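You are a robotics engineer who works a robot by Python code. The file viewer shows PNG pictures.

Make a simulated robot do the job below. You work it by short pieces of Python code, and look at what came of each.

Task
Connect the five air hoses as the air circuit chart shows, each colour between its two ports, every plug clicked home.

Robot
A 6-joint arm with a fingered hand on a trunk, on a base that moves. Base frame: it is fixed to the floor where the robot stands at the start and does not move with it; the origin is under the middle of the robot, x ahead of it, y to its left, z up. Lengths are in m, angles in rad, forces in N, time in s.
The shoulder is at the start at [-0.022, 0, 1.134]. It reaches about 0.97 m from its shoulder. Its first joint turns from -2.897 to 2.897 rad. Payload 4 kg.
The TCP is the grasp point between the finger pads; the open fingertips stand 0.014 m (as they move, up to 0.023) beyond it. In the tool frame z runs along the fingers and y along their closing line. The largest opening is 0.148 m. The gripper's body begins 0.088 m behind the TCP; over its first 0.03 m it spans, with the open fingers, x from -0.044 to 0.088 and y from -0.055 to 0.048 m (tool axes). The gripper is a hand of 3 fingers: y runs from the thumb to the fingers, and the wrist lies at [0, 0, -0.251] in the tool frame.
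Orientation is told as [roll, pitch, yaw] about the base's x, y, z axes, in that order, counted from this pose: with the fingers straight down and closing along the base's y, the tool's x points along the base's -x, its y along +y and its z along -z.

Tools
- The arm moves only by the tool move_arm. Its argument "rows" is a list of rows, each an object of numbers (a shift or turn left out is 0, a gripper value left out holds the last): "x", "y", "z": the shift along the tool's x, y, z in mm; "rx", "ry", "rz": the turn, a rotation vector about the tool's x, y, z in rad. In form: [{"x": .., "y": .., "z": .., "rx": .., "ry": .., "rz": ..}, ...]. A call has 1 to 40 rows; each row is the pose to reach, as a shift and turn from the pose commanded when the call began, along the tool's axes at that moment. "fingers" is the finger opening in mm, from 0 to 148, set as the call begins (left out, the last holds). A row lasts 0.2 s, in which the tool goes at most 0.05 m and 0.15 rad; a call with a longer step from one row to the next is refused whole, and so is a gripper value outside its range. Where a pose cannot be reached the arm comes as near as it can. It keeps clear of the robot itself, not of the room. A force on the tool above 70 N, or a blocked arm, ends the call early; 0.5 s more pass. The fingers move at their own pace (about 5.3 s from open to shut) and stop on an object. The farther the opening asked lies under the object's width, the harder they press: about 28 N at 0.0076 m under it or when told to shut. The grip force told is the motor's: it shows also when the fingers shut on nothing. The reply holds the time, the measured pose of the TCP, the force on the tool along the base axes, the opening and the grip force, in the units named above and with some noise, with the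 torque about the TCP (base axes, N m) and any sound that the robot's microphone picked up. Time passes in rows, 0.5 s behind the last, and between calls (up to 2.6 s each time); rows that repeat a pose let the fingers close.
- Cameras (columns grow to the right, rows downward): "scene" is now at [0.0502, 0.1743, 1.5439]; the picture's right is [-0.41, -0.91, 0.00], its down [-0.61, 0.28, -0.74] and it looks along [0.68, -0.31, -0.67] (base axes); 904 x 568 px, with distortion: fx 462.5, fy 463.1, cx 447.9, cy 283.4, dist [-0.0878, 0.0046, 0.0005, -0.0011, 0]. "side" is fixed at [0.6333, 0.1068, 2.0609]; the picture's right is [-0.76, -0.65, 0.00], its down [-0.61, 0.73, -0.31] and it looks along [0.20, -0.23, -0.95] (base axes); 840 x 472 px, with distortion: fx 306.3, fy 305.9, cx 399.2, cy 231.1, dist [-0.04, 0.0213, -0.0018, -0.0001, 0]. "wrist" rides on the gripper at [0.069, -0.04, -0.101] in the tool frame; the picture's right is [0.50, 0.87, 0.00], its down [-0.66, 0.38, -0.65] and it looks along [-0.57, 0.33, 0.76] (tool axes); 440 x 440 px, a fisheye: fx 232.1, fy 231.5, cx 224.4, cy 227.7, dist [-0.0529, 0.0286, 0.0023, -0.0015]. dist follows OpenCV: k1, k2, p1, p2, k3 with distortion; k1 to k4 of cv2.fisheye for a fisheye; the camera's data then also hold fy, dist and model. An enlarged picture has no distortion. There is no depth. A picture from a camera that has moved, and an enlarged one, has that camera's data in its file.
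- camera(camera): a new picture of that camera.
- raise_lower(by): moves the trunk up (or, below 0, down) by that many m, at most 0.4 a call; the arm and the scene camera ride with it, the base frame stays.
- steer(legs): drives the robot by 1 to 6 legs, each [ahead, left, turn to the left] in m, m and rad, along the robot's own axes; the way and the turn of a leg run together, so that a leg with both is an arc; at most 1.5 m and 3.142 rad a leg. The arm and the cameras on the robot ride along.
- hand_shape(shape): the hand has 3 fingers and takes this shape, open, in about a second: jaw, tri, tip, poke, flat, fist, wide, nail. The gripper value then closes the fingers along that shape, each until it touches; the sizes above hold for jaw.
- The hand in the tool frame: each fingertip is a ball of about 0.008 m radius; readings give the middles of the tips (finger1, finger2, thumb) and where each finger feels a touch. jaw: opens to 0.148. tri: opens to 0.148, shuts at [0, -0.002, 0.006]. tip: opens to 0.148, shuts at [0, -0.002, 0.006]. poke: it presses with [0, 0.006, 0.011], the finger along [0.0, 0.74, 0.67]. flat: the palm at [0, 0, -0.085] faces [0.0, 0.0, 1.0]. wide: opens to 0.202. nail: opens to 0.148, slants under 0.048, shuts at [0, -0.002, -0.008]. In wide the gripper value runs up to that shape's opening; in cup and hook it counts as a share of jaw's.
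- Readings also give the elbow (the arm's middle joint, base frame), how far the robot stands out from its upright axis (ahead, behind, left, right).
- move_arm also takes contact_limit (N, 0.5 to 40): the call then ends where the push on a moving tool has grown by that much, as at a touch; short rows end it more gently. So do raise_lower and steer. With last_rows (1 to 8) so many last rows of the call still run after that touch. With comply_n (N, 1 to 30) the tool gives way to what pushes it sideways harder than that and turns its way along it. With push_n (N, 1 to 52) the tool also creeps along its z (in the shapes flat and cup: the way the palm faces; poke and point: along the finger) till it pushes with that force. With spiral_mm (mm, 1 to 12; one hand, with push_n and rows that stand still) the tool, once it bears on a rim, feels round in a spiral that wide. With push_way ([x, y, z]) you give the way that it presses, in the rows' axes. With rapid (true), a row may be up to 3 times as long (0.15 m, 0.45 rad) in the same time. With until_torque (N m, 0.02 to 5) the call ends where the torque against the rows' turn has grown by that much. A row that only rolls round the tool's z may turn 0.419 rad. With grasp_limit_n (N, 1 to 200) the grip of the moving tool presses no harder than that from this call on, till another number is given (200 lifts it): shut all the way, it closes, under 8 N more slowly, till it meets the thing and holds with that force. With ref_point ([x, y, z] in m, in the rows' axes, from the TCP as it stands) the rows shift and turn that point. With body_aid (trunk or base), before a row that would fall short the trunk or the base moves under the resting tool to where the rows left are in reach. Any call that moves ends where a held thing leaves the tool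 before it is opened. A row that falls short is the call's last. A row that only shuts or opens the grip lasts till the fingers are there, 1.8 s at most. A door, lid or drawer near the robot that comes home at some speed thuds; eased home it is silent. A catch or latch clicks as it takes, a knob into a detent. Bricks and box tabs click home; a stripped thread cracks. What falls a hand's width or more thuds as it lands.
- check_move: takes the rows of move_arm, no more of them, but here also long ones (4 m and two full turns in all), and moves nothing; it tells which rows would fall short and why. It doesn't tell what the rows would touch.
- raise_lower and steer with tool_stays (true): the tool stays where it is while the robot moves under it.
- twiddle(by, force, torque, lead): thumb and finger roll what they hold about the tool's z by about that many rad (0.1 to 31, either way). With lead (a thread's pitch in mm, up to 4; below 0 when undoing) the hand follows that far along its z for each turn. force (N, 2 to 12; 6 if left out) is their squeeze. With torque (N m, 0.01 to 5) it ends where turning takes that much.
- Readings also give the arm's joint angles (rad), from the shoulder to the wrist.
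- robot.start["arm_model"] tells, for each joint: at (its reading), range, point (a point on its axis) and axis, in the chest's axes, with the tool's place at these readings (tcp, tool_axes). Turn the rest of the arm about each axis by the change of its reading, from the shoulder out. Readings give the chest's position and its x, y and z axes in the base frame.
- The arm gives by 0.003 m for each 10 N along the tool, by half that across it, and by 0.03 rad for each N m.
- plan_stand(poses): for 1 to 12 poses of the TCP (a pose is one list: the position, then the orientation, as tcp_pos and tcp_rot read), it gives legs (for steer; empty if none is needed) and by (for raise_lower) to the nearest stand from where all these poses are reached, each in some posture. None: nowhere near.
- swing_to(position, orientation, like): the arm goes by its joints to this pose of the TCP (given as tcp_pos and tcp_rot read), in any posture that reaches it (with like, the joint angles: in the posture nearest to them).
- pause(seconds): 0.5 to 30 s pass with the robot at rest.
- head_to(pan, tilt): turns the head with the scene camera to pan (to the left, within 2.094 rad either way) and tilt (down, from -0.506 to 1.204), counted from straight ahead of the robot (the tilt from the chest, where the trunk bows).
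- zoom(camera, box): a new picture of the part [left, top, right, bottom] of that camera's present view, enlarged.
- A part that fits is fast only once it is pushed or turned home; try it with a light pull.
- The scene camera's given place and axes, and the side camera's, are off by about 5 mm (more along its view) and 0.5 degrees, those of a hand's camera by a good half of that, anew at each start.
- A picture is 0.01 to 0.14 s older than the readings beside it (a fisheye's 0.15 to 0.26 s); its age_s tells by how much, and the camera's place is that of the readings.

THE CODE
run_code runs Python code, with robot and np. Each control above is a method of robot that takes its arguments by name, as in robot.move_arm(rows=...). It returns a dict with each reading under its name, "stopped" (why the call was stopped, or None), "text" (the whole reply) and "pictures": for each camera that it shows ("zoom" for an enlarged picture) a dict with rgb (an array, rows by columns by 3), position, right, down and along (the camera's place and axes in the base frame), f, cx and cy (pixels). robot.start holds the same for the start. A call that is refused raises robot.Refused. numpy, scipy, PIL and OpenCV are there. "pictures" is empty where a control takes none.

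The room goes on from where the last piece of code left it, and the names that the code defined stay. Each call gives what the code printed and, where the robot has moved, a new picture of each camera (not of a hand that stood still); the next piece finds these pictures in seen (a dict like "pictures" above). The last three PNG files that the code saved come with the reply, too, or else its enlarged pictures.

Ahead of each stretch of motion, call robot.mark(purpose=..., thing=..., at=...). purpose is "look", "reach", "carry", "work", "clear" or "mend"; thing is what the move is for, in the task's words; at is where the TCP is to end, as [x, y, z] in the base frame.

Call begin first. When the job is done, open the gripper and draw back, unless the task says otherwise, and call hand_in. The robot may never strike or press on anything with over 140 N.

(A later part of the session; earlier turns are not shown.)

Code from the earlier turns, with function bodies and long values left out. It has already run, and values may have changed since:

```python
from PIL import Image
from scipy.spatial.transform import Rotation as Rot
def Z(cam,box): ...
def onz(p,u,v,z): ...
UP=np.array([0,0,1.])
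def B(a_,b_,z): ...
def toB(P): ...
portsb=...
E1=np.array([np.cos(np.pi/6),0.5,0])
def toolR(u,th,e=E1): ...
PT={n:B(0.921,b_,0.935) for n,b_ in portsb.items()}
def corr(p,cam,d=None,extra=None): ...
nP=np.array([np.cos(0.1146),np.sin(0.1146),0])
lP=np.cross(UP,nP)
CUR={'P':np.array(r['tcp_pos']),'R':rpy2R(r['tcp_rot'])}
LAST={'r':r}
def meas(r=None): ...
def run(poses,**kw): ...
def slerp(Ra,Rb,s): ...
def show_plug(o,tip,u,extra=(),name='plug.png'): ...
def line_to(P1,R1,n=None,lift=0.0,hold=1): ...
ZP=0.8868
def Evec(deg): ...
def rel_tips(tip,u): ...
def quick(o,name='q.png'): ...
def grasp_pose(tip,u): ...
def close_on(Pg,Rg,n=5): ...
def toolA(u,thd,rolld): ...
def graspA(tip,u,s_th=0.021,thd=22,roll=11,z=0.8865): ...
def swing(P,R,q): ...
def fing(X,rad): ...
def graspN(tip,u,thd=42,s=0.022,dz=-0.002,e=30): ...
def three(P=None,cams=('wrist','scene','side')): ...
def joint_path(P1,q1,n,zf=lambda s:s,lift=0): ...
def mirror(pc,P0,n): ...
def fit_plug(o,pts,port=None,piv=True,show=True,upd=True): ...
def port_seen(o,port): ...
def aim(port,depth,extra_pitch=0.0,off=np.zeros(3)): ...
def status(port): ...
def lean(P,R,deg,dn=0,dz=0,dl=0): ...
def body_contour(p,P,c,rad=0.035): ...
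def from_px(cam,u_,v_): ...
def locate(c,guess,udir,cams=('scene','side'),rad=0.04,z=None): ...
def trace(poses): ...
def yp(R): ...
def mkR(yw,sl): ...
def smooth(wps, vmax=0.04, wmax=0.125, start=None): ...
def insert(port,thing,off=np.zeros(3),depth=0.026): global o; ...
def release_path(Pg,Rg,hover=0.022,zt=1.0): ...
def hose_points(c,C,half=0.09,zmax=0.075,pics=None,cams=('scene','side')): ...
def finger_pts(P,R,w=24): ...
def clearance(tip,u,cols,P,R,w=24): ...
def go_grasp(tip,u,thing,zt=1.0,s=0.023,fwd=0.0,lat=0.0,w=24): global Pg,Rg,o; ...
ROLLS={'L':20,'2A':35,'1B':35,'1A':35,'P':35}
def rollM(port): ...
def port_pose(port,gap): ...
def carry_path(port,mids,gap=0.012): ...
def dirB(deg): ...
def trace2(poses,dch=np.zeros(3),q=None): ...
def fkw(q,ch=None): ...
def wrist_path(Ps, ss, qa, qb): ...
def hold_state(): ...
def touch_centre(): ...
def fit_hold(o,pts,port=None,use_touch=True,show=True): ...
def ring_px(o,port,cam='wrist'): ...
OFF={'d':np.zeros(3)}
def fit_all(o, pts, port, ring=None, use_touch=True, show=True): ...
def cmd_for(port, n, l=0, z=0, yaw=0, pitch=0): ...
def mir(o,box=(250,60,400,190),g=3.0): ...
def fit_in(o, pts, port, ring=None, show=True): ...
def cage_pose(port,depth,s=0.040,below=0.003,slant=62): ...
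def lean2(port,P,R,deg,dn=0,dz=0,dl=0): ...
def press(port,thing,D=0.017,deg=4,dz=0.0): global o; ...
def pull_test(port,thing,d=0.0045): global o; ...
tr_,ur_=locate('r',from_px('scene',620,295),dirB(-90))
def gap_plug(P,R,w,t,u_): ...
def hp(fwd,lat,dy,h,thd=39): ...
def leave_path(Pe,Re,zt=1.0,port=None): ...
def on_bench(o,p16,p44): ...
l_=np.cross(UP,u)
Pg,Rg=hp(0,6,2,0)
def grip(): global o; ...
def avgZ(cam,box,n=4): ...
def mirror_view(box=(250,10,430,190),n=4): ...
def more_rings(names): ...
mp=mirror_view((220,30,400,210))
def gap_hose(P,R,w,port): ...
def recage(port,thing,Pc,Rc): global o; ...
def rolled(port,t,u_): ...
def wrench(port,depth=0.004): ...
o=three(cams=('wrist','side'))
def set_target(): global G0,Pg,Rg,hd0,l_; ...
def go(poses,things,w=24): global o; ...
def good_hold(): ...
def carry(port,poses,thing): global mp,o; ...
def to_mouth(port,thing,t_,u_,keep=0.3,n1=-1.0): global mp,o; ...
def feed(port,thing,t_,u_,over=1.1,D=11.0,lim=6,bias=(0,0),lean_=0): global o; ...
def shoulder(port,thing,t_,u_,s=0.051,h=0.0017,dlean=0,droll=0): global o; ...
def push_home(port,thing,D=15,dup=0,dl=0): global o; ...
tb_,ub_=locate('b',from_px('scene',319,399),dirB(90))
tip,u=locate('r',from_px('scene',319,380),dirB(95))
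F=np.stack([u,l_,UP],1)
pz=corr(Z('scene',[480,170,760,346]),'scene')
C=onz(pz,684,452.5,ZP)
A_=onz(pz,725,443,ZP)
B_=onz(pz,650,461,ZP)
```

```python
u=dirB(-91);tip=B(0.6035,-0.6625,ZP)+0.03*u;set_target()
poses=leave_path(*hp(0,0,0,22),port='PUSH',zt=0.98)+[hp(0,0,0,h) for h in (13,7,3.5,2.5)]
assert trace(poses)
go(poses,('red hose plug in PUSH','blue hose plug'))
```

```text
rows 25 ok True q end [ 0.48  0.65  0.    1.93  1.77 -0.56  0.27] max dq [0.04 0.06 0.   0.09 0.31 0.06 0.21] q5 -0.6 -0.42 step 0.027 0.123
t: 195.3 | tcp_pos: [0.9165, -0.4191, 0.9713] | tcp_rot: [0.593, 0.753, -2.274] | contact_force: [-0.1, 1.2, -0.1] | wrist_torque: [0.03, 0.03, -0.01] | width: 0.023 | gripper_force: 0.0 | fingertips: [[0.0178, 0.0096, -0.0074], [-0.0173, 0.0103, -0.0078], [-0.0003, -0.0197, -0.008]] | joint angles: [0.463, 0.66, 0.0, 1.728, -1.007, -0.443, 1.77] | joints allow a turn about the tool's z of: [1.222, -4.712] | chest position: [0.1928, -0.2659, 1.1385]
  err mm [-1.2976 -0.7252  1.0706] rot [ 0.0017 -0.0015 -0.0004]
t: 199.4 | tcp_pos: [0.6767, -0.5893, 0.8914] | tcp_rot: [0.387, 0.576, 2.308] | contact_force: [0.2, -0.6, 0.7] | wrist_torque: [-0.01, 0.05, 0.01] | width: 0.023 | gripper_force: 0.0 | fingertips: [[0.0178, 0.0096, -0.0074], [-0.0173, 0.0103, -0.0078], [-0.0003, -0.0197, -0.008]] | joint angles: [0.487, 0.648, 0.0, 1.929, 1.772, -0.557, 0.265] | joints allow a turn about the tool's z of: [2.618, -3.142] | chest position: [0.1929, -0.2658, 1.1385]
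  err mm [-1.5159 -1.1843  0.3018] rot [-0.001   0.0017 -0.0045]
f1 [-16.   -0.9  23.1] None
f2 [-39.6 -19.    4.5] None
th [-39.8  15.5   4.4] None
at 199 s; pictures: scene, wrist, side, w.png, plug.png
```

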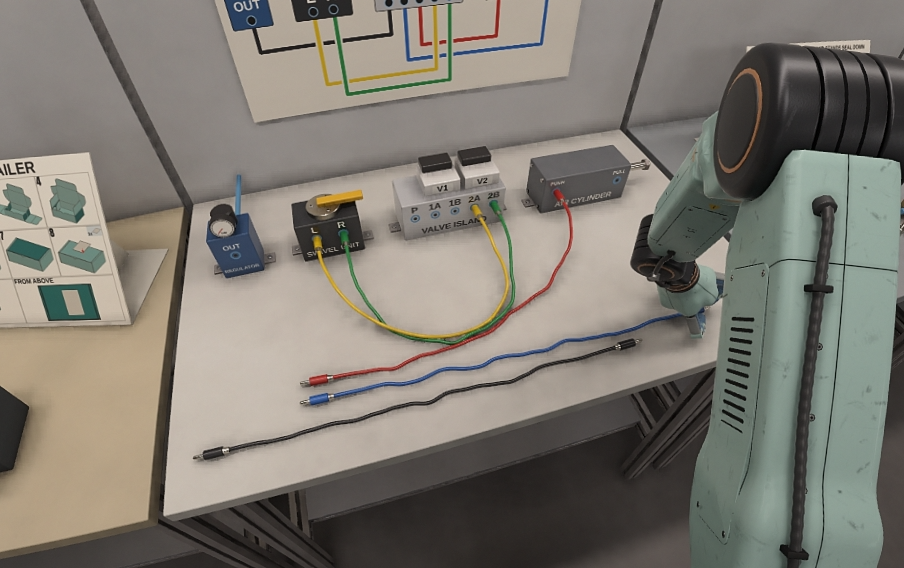

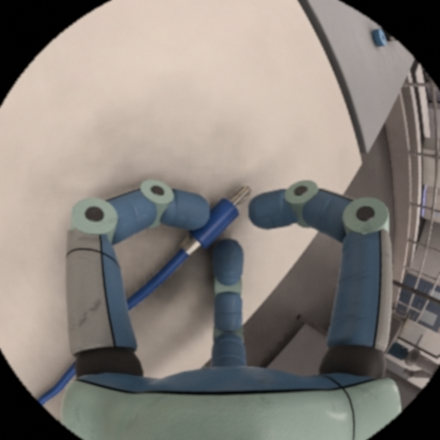

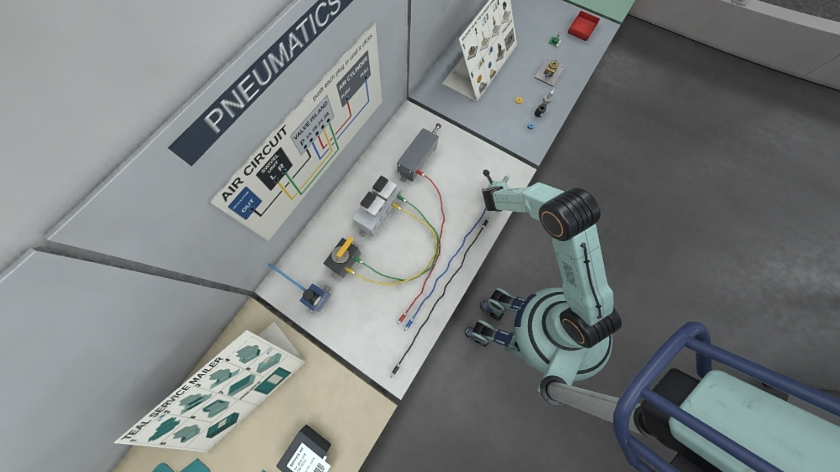

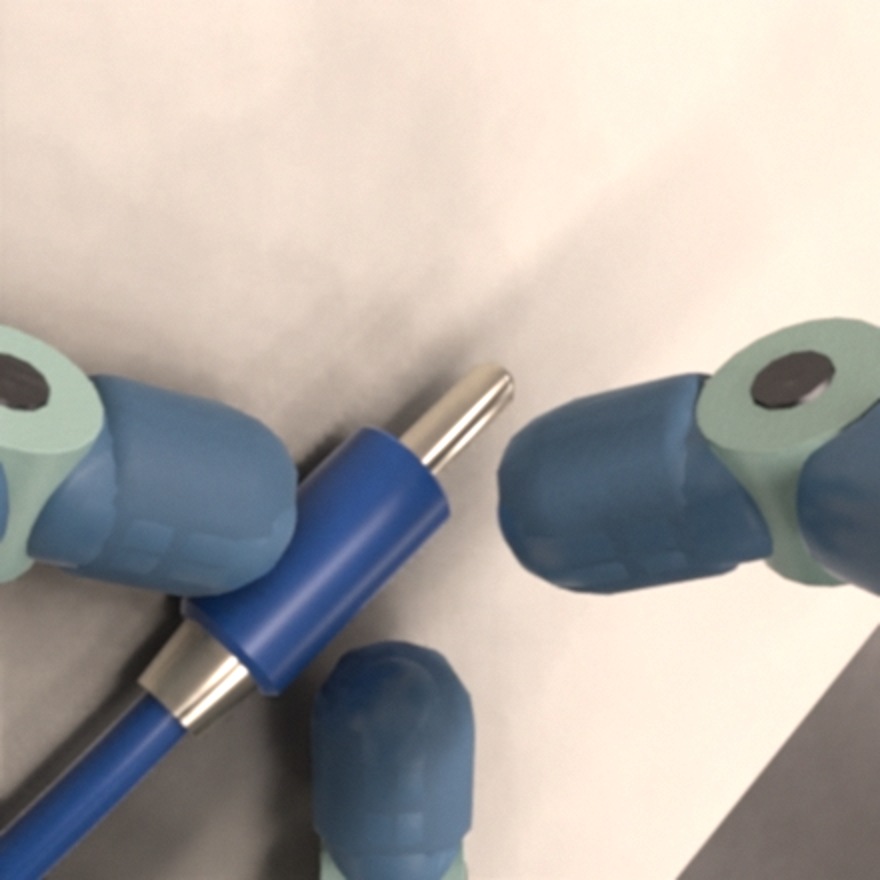

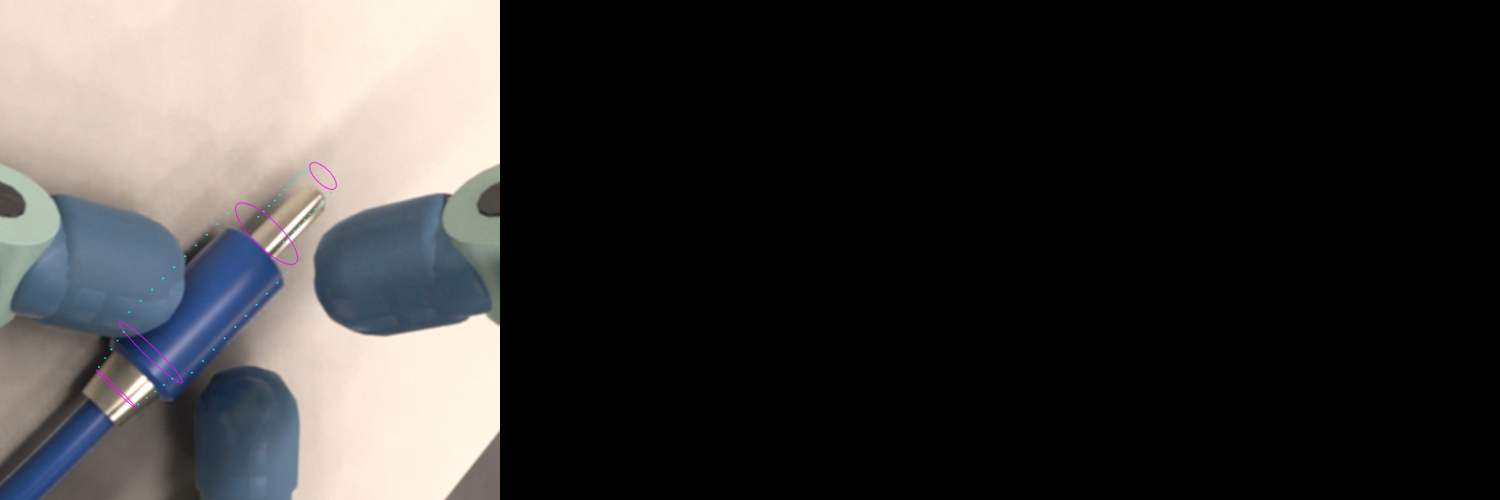

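```python
tip,u=on_bench(o,(405,474),(232,648));l_=np.cross(UP,u)
def grip2(s=0.0415):
    global o,Pg
    Pm,Rm=meas();ft=np.array(LAST['r']['fingertips']);mid=Pm+Rm@(ft[1]+ft[2])/2
    sh=tip-s*u-mid;sh[2]=0;h0=CUR['P'][2]-Pg[2];Pg=Pg+sh;print('shift',(sh@u*1000).round(1),(sh@np.cross(UP,u)*1000).round(1))
    pre=[(Pg-0.2*sh+h0*UP,Rg),(Pg+0.5*h0*UP,Rg)] if np.linalg.norm(sh)>0.002 else []
    hs=(0.0005,0.0015,0.0025,0.0025,0.0025,0.0025,0.0025,0.0025)[:8-len(pre)+(1 if pre else 0)]
    r=run(pre+[(Pg-UP*h,Rg) for h in hs],fingers=0,grasp_limit_n=7)
    rel_tips(tip,u);hold_state();o=three(cams=('wrist',));quick(o)
grip2()
if good_hold():
    poses=carry_path('PULL',[(0.69,-0.70,0.94,0.35,44),(0.825,-0.685,0.942,0.85,47)],gap=0.009)
    assert trace(poses)
    r=carry('PULL',poses,'blue hose plug')
```

```text
tip [ 0.601  -0.6889  0.8868] len 26.7 heading -91.8 hand -91.4
f1 [-12.4   0.9  23.1] None
f2 [-35.9 -17.5   4.5] None
th [-36.5  17.    4.4] None
shift -5.3 0.3
t: 201.3 | tcp_pos: [0.6764, -0.5843, 0.8879] | tcp_rot: [0.383, 0.577, 2.306] | contact_force: [0.1, 0.1, 7.3] | mean force: [0.63, -1.26, 7.38] | wrist_torque: [0.09, 0.0, -0.07] | width: 0.0117 | gripper_force: 7.0 | fingertips: [[0.0081, 0.0053, -0.0105], [-0.0125, 0.009, -0.0082], [-0.0006, -0.0137, -0.008]] | touch: [[0.0021, 0.0031, -0.0032], [-0.011, 0.0027, -0.0025], [-0.0049, -0.0087, -0.0015]] | joint angles: [0.476, 0.653, 0.0, 1.932, 1.766, -0.56, 0.284] | joints allow a turn about the tool's z of: [2.618, -3.316] | chest position: [0.1925, -0.2656, 1.1385]
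  err mm [-1.6516 -1.4747  1.8018] rot [ 0.0005 -0.0015 -0.0044]
f1 [-27.6  -0.2  15.3] [-27.9  -1.3   5.7]
f2 [-38.4 -13.8   3.5] [-36.3  -7.6  -2.1]
th [-39.4  11.8   2.7] [-36.2   5.3  -3.1]
f1 r,z 9.7 -10.5 touch [True, True, True] w 0.0117
rows 24 ok True q end [ 0.64  0.96  0.    1.14 -1.98 -0.53  2.67] max dq [0.02 0.05 0.   0.12 0.39 0.07 0.31] q5 -0.57 -0.19 step 0.02 0.095
t: 206.4 | tcp_pos: [0.962, -0.5654, 0.9341] | tcp_rot: [0.469, 0.658, -2.349] | contact_force: [0.0, -0.2, -0.4] | wrist_torque: [-0.01, -0.03, 0.0] | width: 0.0115 | gripper_force: 6.2 | fingertips: [[0.0072, 0.0057, -0.0088], [-0.0126, 0.007, -0.009], [-0.0006, -0.0137, -0.008]] | touch: [[0.0024, 0.004, -0.0018], [-0.0122, 0.0008, -0.0047], [-0.0041, -0.0095, -0.0026]] | joint angles: [0.639, 0.963, 0.0, 1.134, -1.991, -0.527, 2.681] | joints allow a turn about the tool's z of: [0.349, -5.585] | chest position: [0.1929, -0.2659, 1.1385]
  err mm [-0.8716 -3.0609 -1.407 ] rot [-0.004   0.0045 -0.0028]
f1 r,z 9.1 -8.8 touch [True, True, True] w 0.0115
at 207 s; pictures: scene, wrist, side, w.png, sd.png, m.png
```

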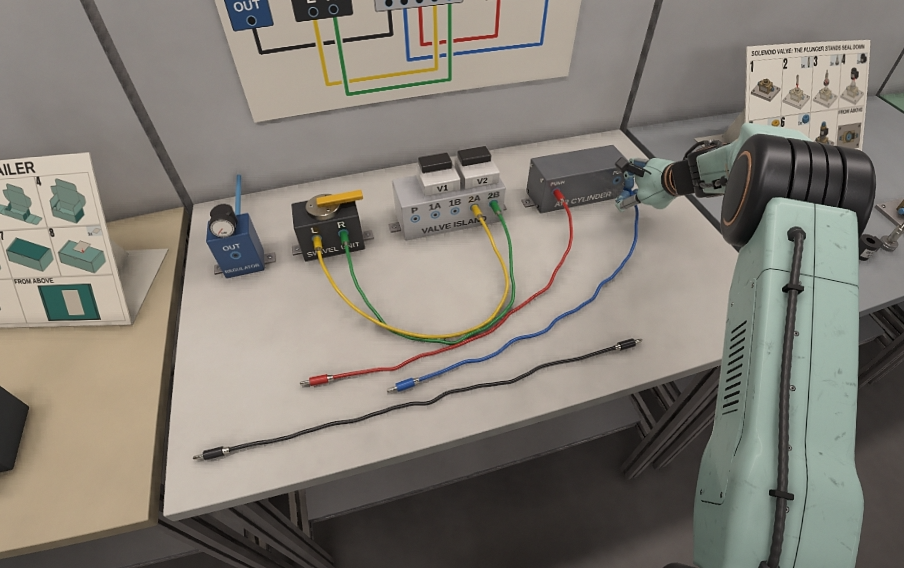

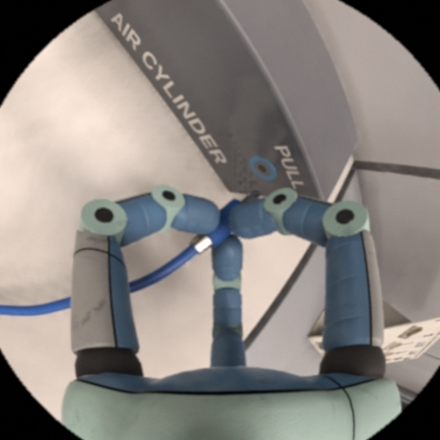

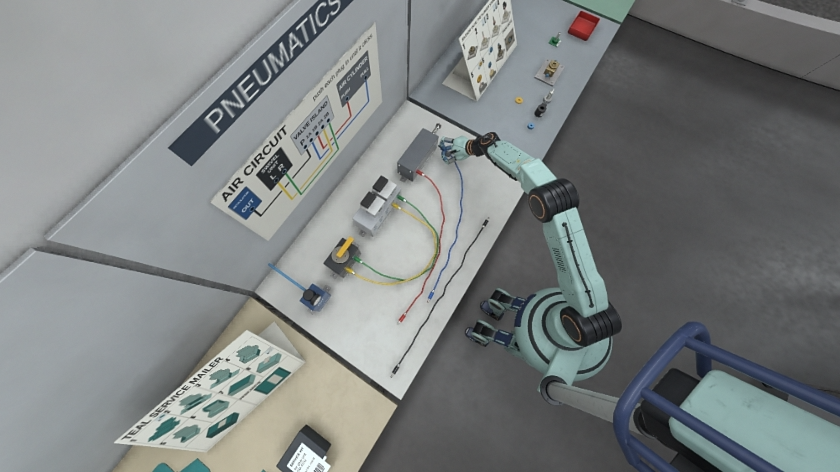

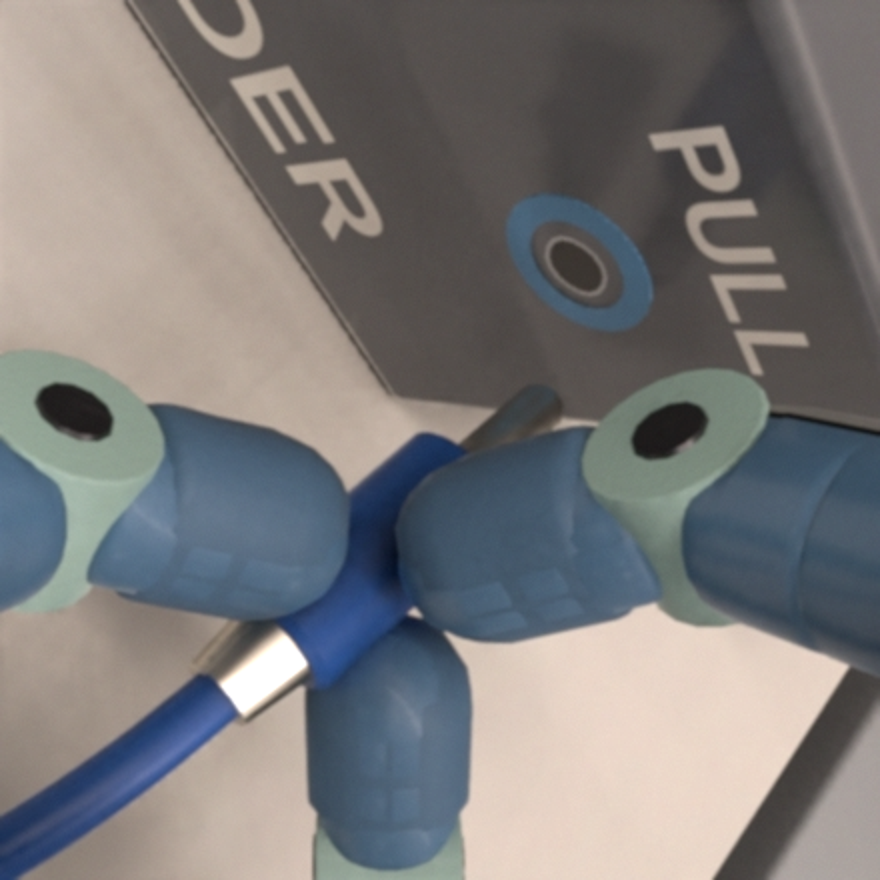

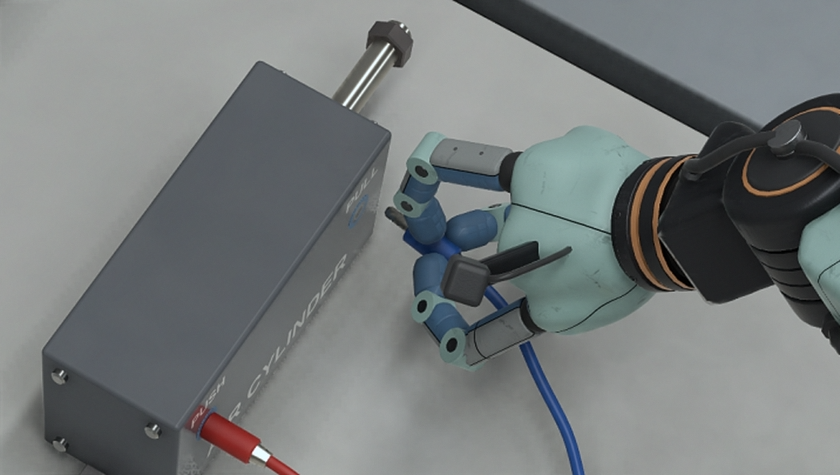

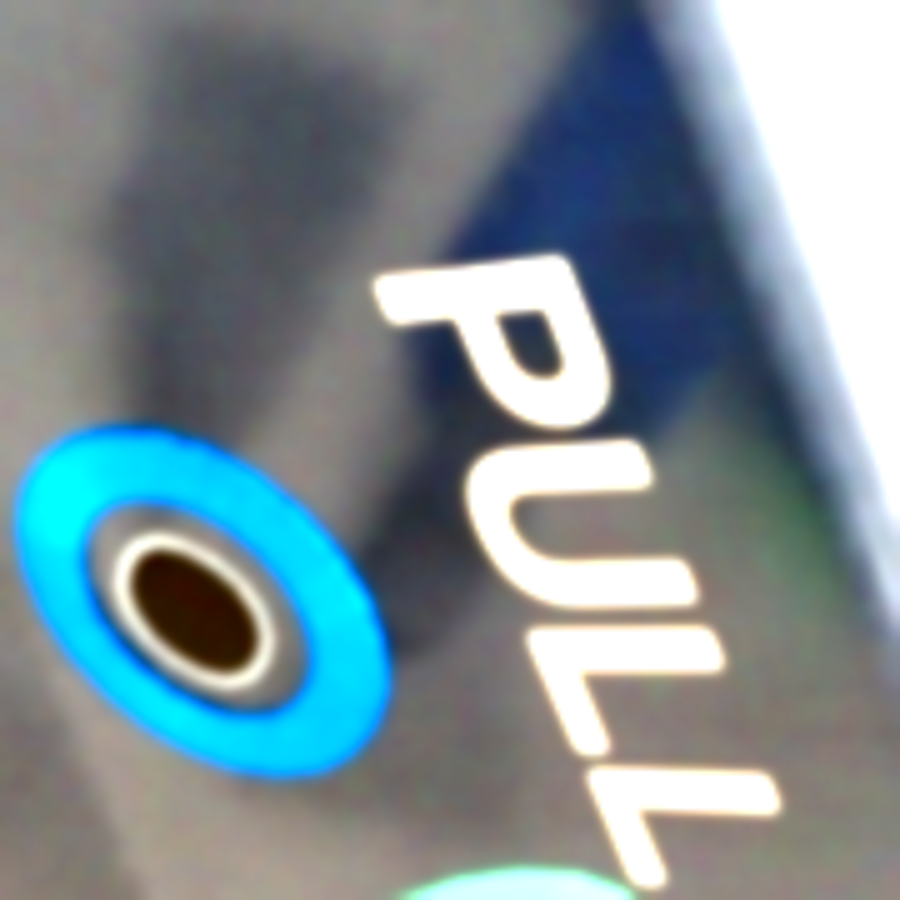

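```python
t_,u_=fit_all(o,{'wrist':{0:(549,401),52:(225,692)},'side':{0:(389,211)},'mirror':{0:mp(385,615)}},'PULL',show=False)
assert np.linalg.norm(t_-PT['PULL'])<0.022
to_mouth('PULL','blue hose plug',t_,u_)
```

```text
cost 4.5 sd [ 0.3  0.3  0.4  9.9 14.   0.4  0.3  0.5] ring [577. 264.] hand off [2.1 0.5 0.1] | tool [11.7 14.9 20.4] from z 45.1 az 42.9
tip-port (n,l,z) mm [-12.  -10.1  -1.2] yaw,pitch deg [-9.7 -0.4]
f1 [-27.3   1.5  14.3] [-25.7   0.8   5.9]
f2 [-37.1 -11.3   2.8] [-36.9  -5.7  -2.2]
th [-40.2  12.4   2. ] [-36.2   7.6  -2.4]
rows 3 ok True q end [ 0.65  1.01  0.    1.03 -2.04 -0.64  2.66] max dq [0.   0.02 0.   0.05 0.03 0.04 0.02] q5 -0.64 -0.56 step 0.005 0.04
t: 207.6 | tcp_pos: [0.9709, -0.5565, 0.9352] | tcp_rot: [0.474, 0.665, -2.228] | contact_force: [-0.1, -0.6, -1.4] | wrist_torque: [-0.01, -0.04, 0.0] | width: 0.0114 | gripper_force: 6.1 | fingertips: [[0.0072, 0.0057, -0.0088], [-0.0135, 0.0073, -0.0081], [-0.0006, -0.0137, -0.008]] | touch: [[0.0035, 0.0041, -0.0014], [-0.0122, 0.0011, -0.0029], [-0.0048, -0.0099, -0.0029]] | joint angles: [0.646, 1.016, 0.0, 1.028, -2.046, -0.642, 2.667] | joints allow a turn about the tool's z of: [0.349, -5.585] | chest position: [0.1929, -0.2658, 1.1385]
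  err mm [-1.3422 -2.1132 -1.3733] rot [-0.0018  0.0023 -0.0033]
f1 r,z 9.1 -8.8 touch [True, True, True] w 0.0114
at 208 s; pictures: scene, wrist, side, w.png, sd.png, m.png
```

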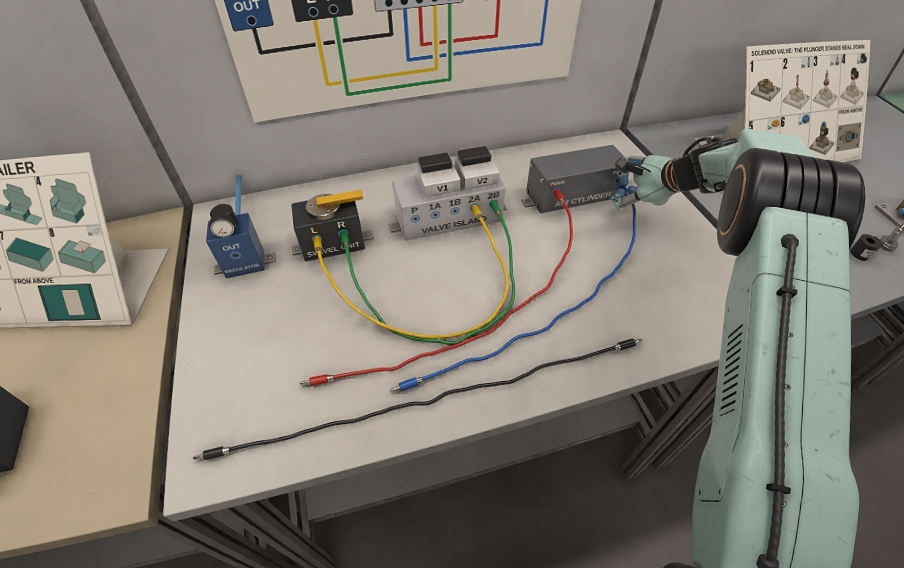

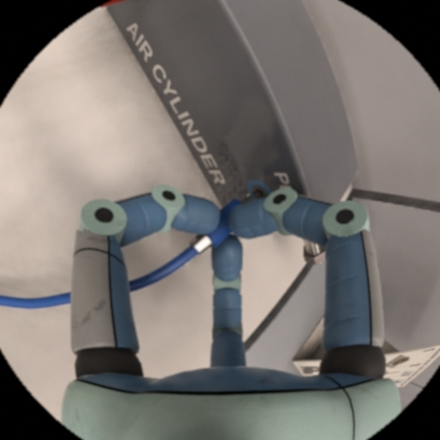

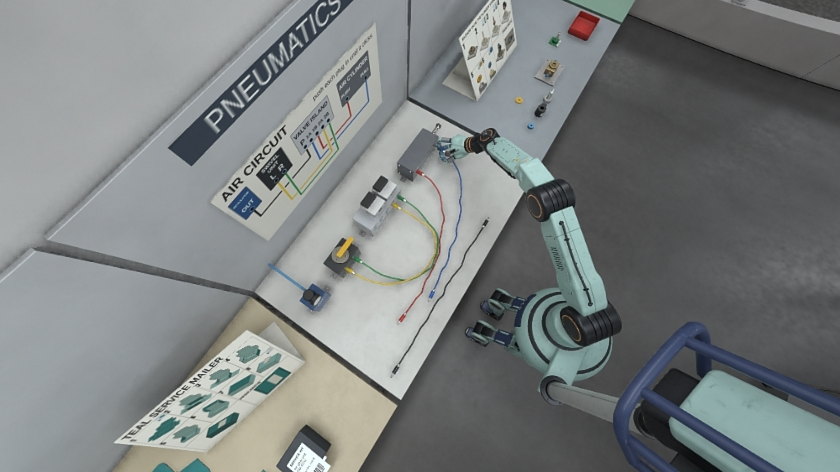

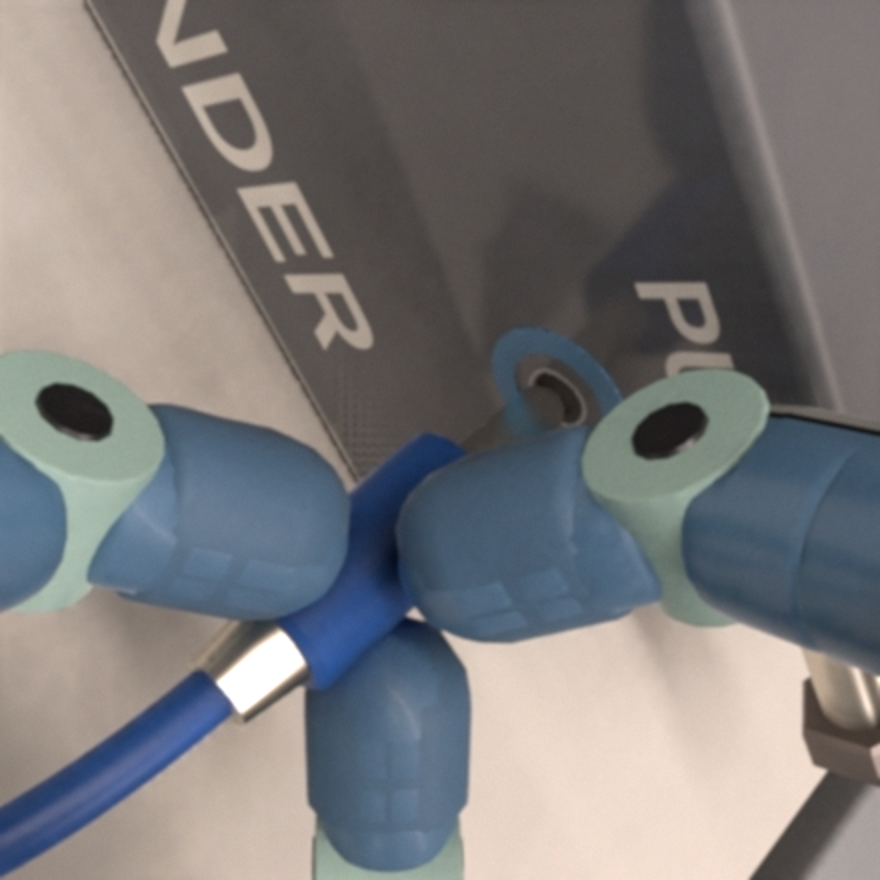

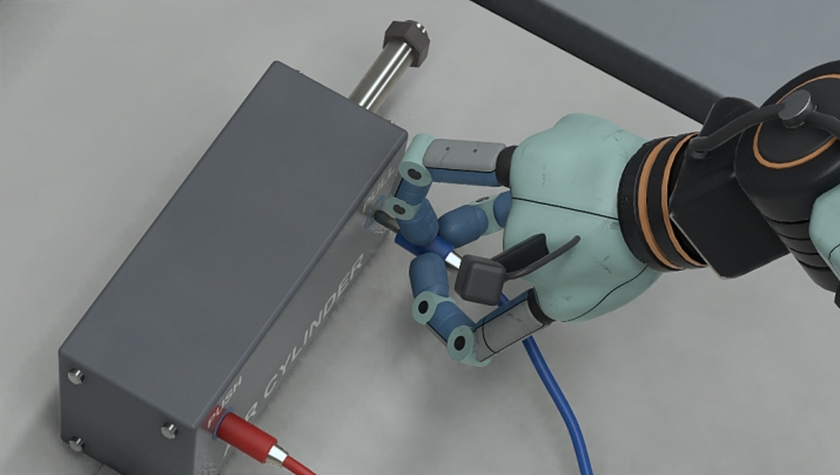

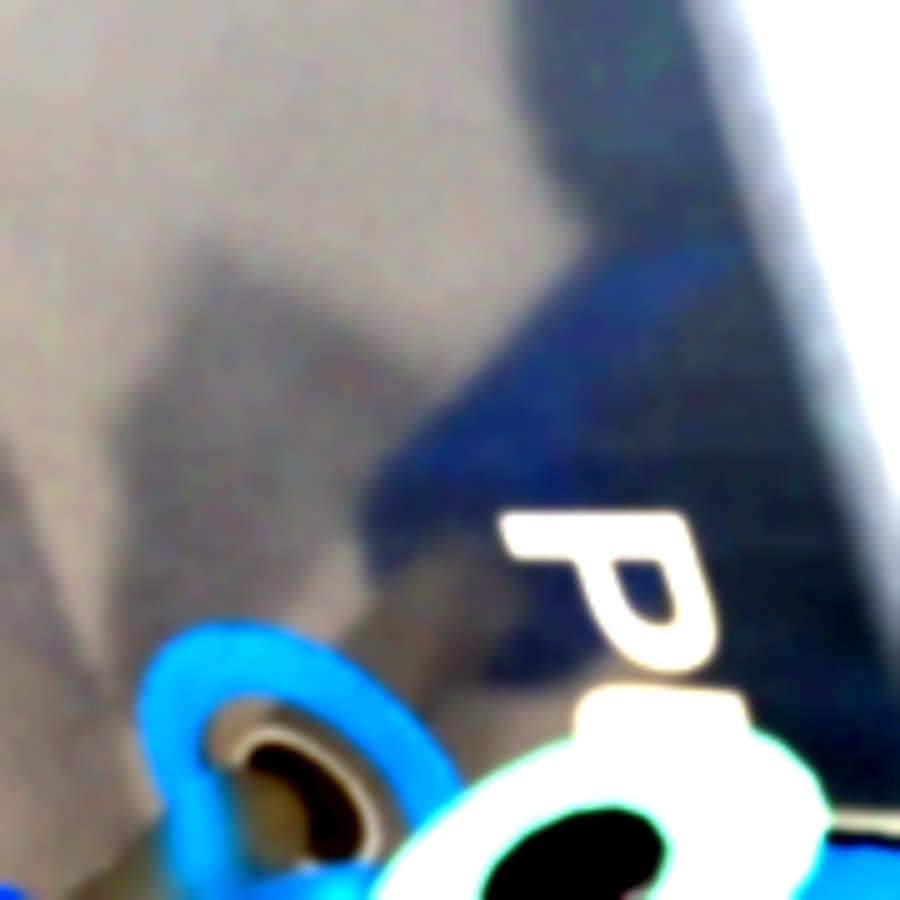

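```python
t_,u_=fit_all(o,{'wrist':{0:(549,402),52:(224,691)},'side':{0:(377,214)},'mirror':{16:mp(472,578)}},'PULL',ring=mp(300,802),show=False)
if np.linalg.norm(np.cross(t_-PT['PULL'],nP))<0.002: r=feed('PULL','blue hose plug',t_,u_,lean_=7)
```

```text
cost 2.1 sd [ 0.3  0.4  0.5  9.2 13.3  0.4  0.3  0.5] ring [560. 401.] hand off [ 0.8 -0.8  0.1] | tool [12.3 15.  22.9] from z 44.7 az 43.7
tip-port (n,l,z) mm [-0.6  0.1 -1.3] yaw,pitch deg [-3.4 -0.5]
f1 [-29.6   0.6  15.5] [-27.    0.6   7.4]
f2 [-38.9 -12.9   2.7] [-37.5  -6.6  -2.4]
th [-42.4  11.5   3. ] [-39.1   6.6  -1.8]
t: 209.7 | tcp_pos: [0.9813, -0.5568, 0.9373] | tcp_rot: [0.608, 0.745, -2.079] | contact_force: [-4.0, 1.0, -0.6] | wrist_torque: [0.05, 0.01, -0.04] | width: 0.0117 | gripper_force: 9.0 | fingertips: [[0.0044, 0.0026, -0.0115], [-0.0137, 0.0079, -0.0083], [-0.0006, -0.0137, -0.008]] | touch: [[-0.0004, 0.0016, -0.0058], [-0.0121, 0.0005, -0.0018], [-0.0057, -0.0093, -0.0029]] | joint angles: [0.668, 1.054, 0.0, 1.019, -1.808, -0.691, 2.395] | joints allow a turn about the tool's z of: [0.524, -5.411] | chest position: [0.1926, -0.2658, 1.1385]
  err mm [-2.0823 -1.7161 -1.1436] rot [-0.0024  0.0033 -0.0007]
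f1 r,z 5.1 -11.5 touch [True, True, True] w 0.0117
nominal tip-port [9.2 1.3 4.7] force n,l,z [-3.9  1.5 -0.6]
at 210 s; pictures: scene, wrist, side, w.png, sd.png
```

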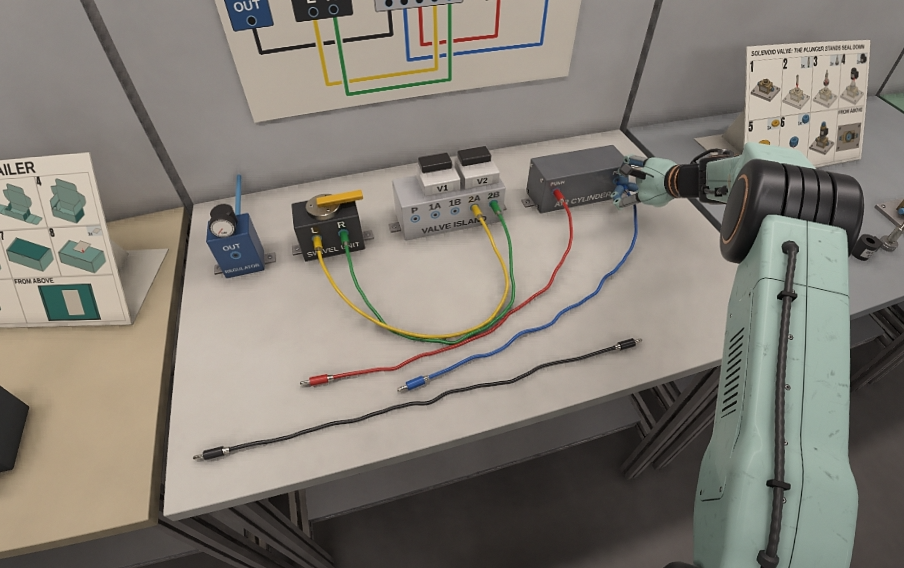

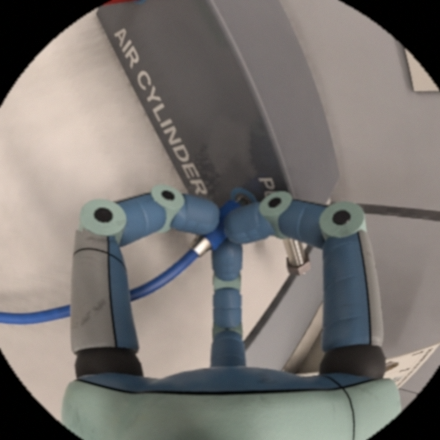

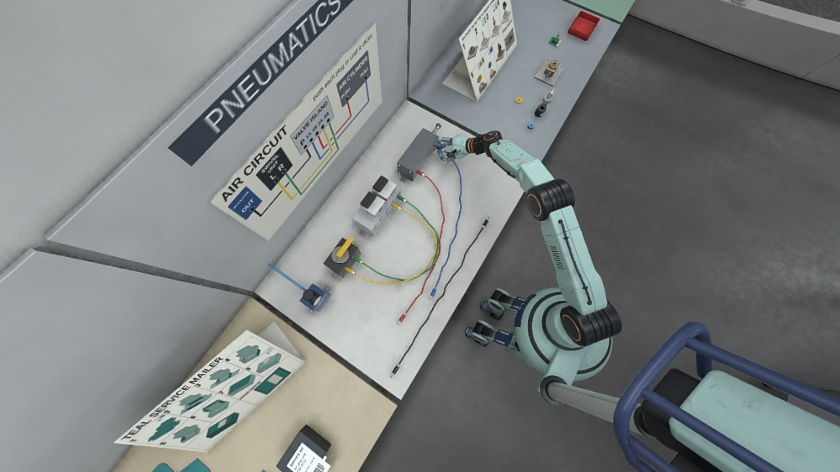

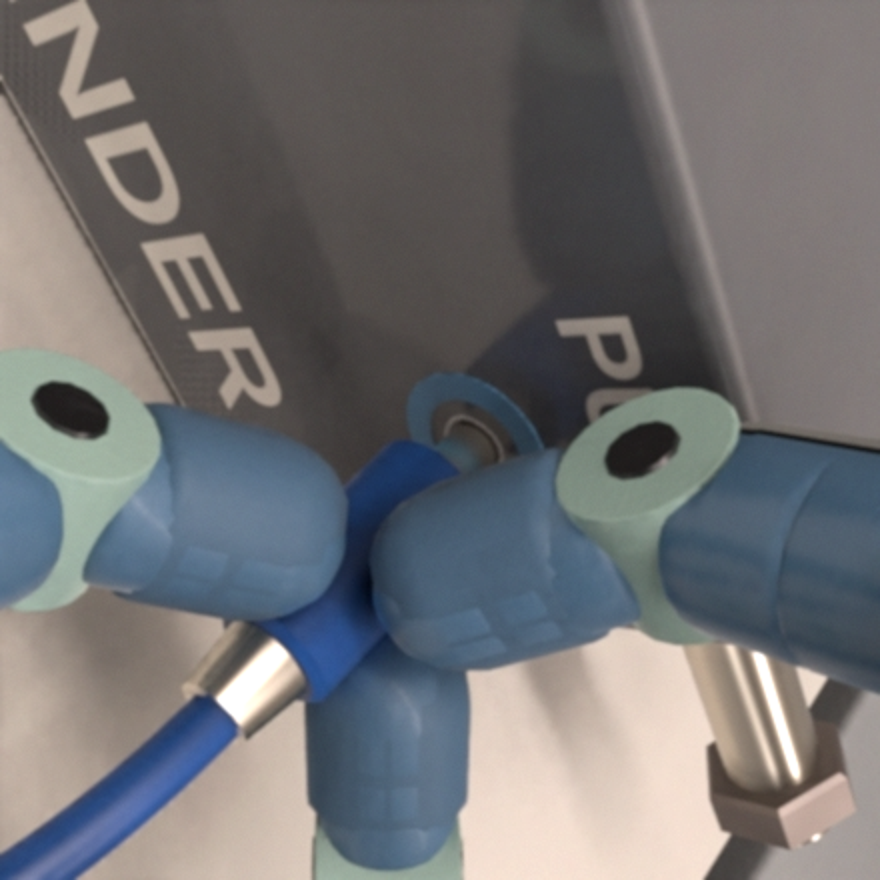

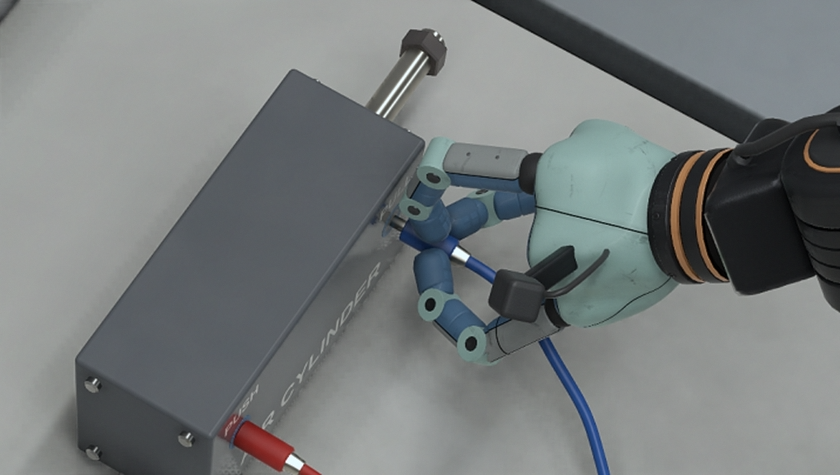

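```python
t_,u_=fit_in(o,{'wrist':{52:(216,711)},'side':{52:(465,260)}},'PULL',ring=(473,443),show=False)
def shoulder(port,thing,t_,u_,s=0.0505,h=0.0008,slant=61,roll=0):
    global o
    Pm,Rm=meas();ROLLS[port]=roll;M=rollM(port);up=M@UP;lf=M@lP
    Q=M@toolR(nP,np.radians(slant))@Rm.T;F=np.array(LAST['r']['contact_force'])
    axis_pt=t_-s*u_;axis_pt=axis_pt+0.5*((PT[port]-axis_pt)-nP*((PT[port]-axis_pt)@nP))
    now=Pm+OFF['d']+Q@Rm@(-0.006*E1+np.array([0,0,-0.008]))
    sh=axis_pt+h*up-now+0.0003*F;print('shift n,l,up',np.round([sh@v*1000 for v in(nP,lf,up)],1))
    P0,R_0=CUR['P'],CUR['R'];R1=Q@R_0;ang=np.linalg.norm(Rot.from_matrix(Q).as_rotvec())
    ks=[(0.03,0.04),(0.1,0.2),(0.4,0.5),(0.8,0.8),(1,1)] if ang<0.42 else [(0.03,0.04),(0.08,0.18),(0.28,0.4),(0.55,0.62),(0.83,0.84),(1,1)]
    poses=[(P0+k*sh,slerp(R_0,R1,kr)) for k,kr in ks];assert trace(poses)
    robot.mark(purpose='work',thing=thing,at=poses[-1][0].tolist())
    r=run(poses,fingers=19);assert not r['stopped']
    r=run([poses[-1]]*4,fingers=0,grasp_limit_n=10);status(port);rolled(port,t_,u_)
    o=three(cams=('wrist','side'));quick(o)
shoulder('PULL','blue hose plug',t_,u_)
```

```text
cost 4.6 depth mm 7.1 yaw,pitch [ 0.3 -0.4] hand off [ 2.6  0.  -0.8] from z 37.5 az 45.5
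f1 [-31.3   2.4  13.8] [-29.2   1.    6.7]
f2 [-34.2 -12.2   1.8] [-31.5  -4.6  -4.1]
th [-37.7  12.8   1.4] [-33.9   6.9  -3.2]
shift n,l,up [-16.6  -2.8  -0.9]
rows 5 ok True q end [ 0.66  0.98  0.    1.28 -1.25 -0.64  1.95] max dq [0.   0.02 0.   0.08 0.17 0.02 0.14] q5 -0.69 -0.64 step 0.007 0.066
t: 211.2 | tcp_pos: [0.9675, -0.5601, 0.9376] | tcp_rot: [0.736, 0.861, -2.152] | contact_force: [-0.2, 0.2, 0.3] | wrist_torque: [-0.01, -0.03, 0.01] | width: 0.0187 | gripper_force: 0.0 | fingertips: [[0.0146, 0.0096, -0.0081], [-0.0145, 0.0091, -0.0083], [0.0, -0.0181, -0.0076]] | joint angles: [0.667, 0.983, 0.0, 1.285, -1.258, -0.642, 1.953] | joints allow a turn about the tool's z of: [1.047, -4.887] | chest position: [0.1929, -0.2659, 1.1385]
  err mm [ 0.426  -0.6373  0.01  ] rot [-0.0011  0.0016  0.0003]
t: 213.3 | tcp_pos: [0.9653, -0.5609, 0.9376] | tcp_rot: [0.734, 0.859, -2.153] | contact_force: [-2.9, -1.5, 0.1] | mean force: [-1.01, -0.29, -0.06] | wrist_torque: [0.02, 0.0, -0.04] | width: 0.0057 | gripper_force: 10.2 | fingertips: [[0.0038, 0.0007, -0.0095], [-0.008, 0.0056, -0.0085], [0.0004, -0.0149, -0.0079]] | touch: [[-0.0011, 0.0001, -0.0051], [-0.0055, 0.0002, -0.0009], [-0.0044, -0.01, -0.0021]] | joint angles: [0.667, 0.981, 0.0, 1.285, -1.26, -0.642, 1.955] | joints allow a turn about the tool's z of: [1.047, -4.887] | chest position: [0.1927, -0.2659, 1.1385]
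  err mm [-1.8534 -1.1705  0.01  ] rot [-0.002   0.0038  0.0008]
nominal tip-port [-12.6  -6.3   4.4] force n,l,z [-1.  -0.2 -0.1]
 rolled f1 [-48.1   2.4  11.1] [-46.5   0.4   5. ]
 rolled f2 [-51.   -7.8   3.9] [-44.6  -1.9  -0.3]
 rolled th [-51.8  14.2   1. ] [-47.6   7.5  -3.3]
at 214 s; pictures: scene, wrist, side, w.png, sd.png
```

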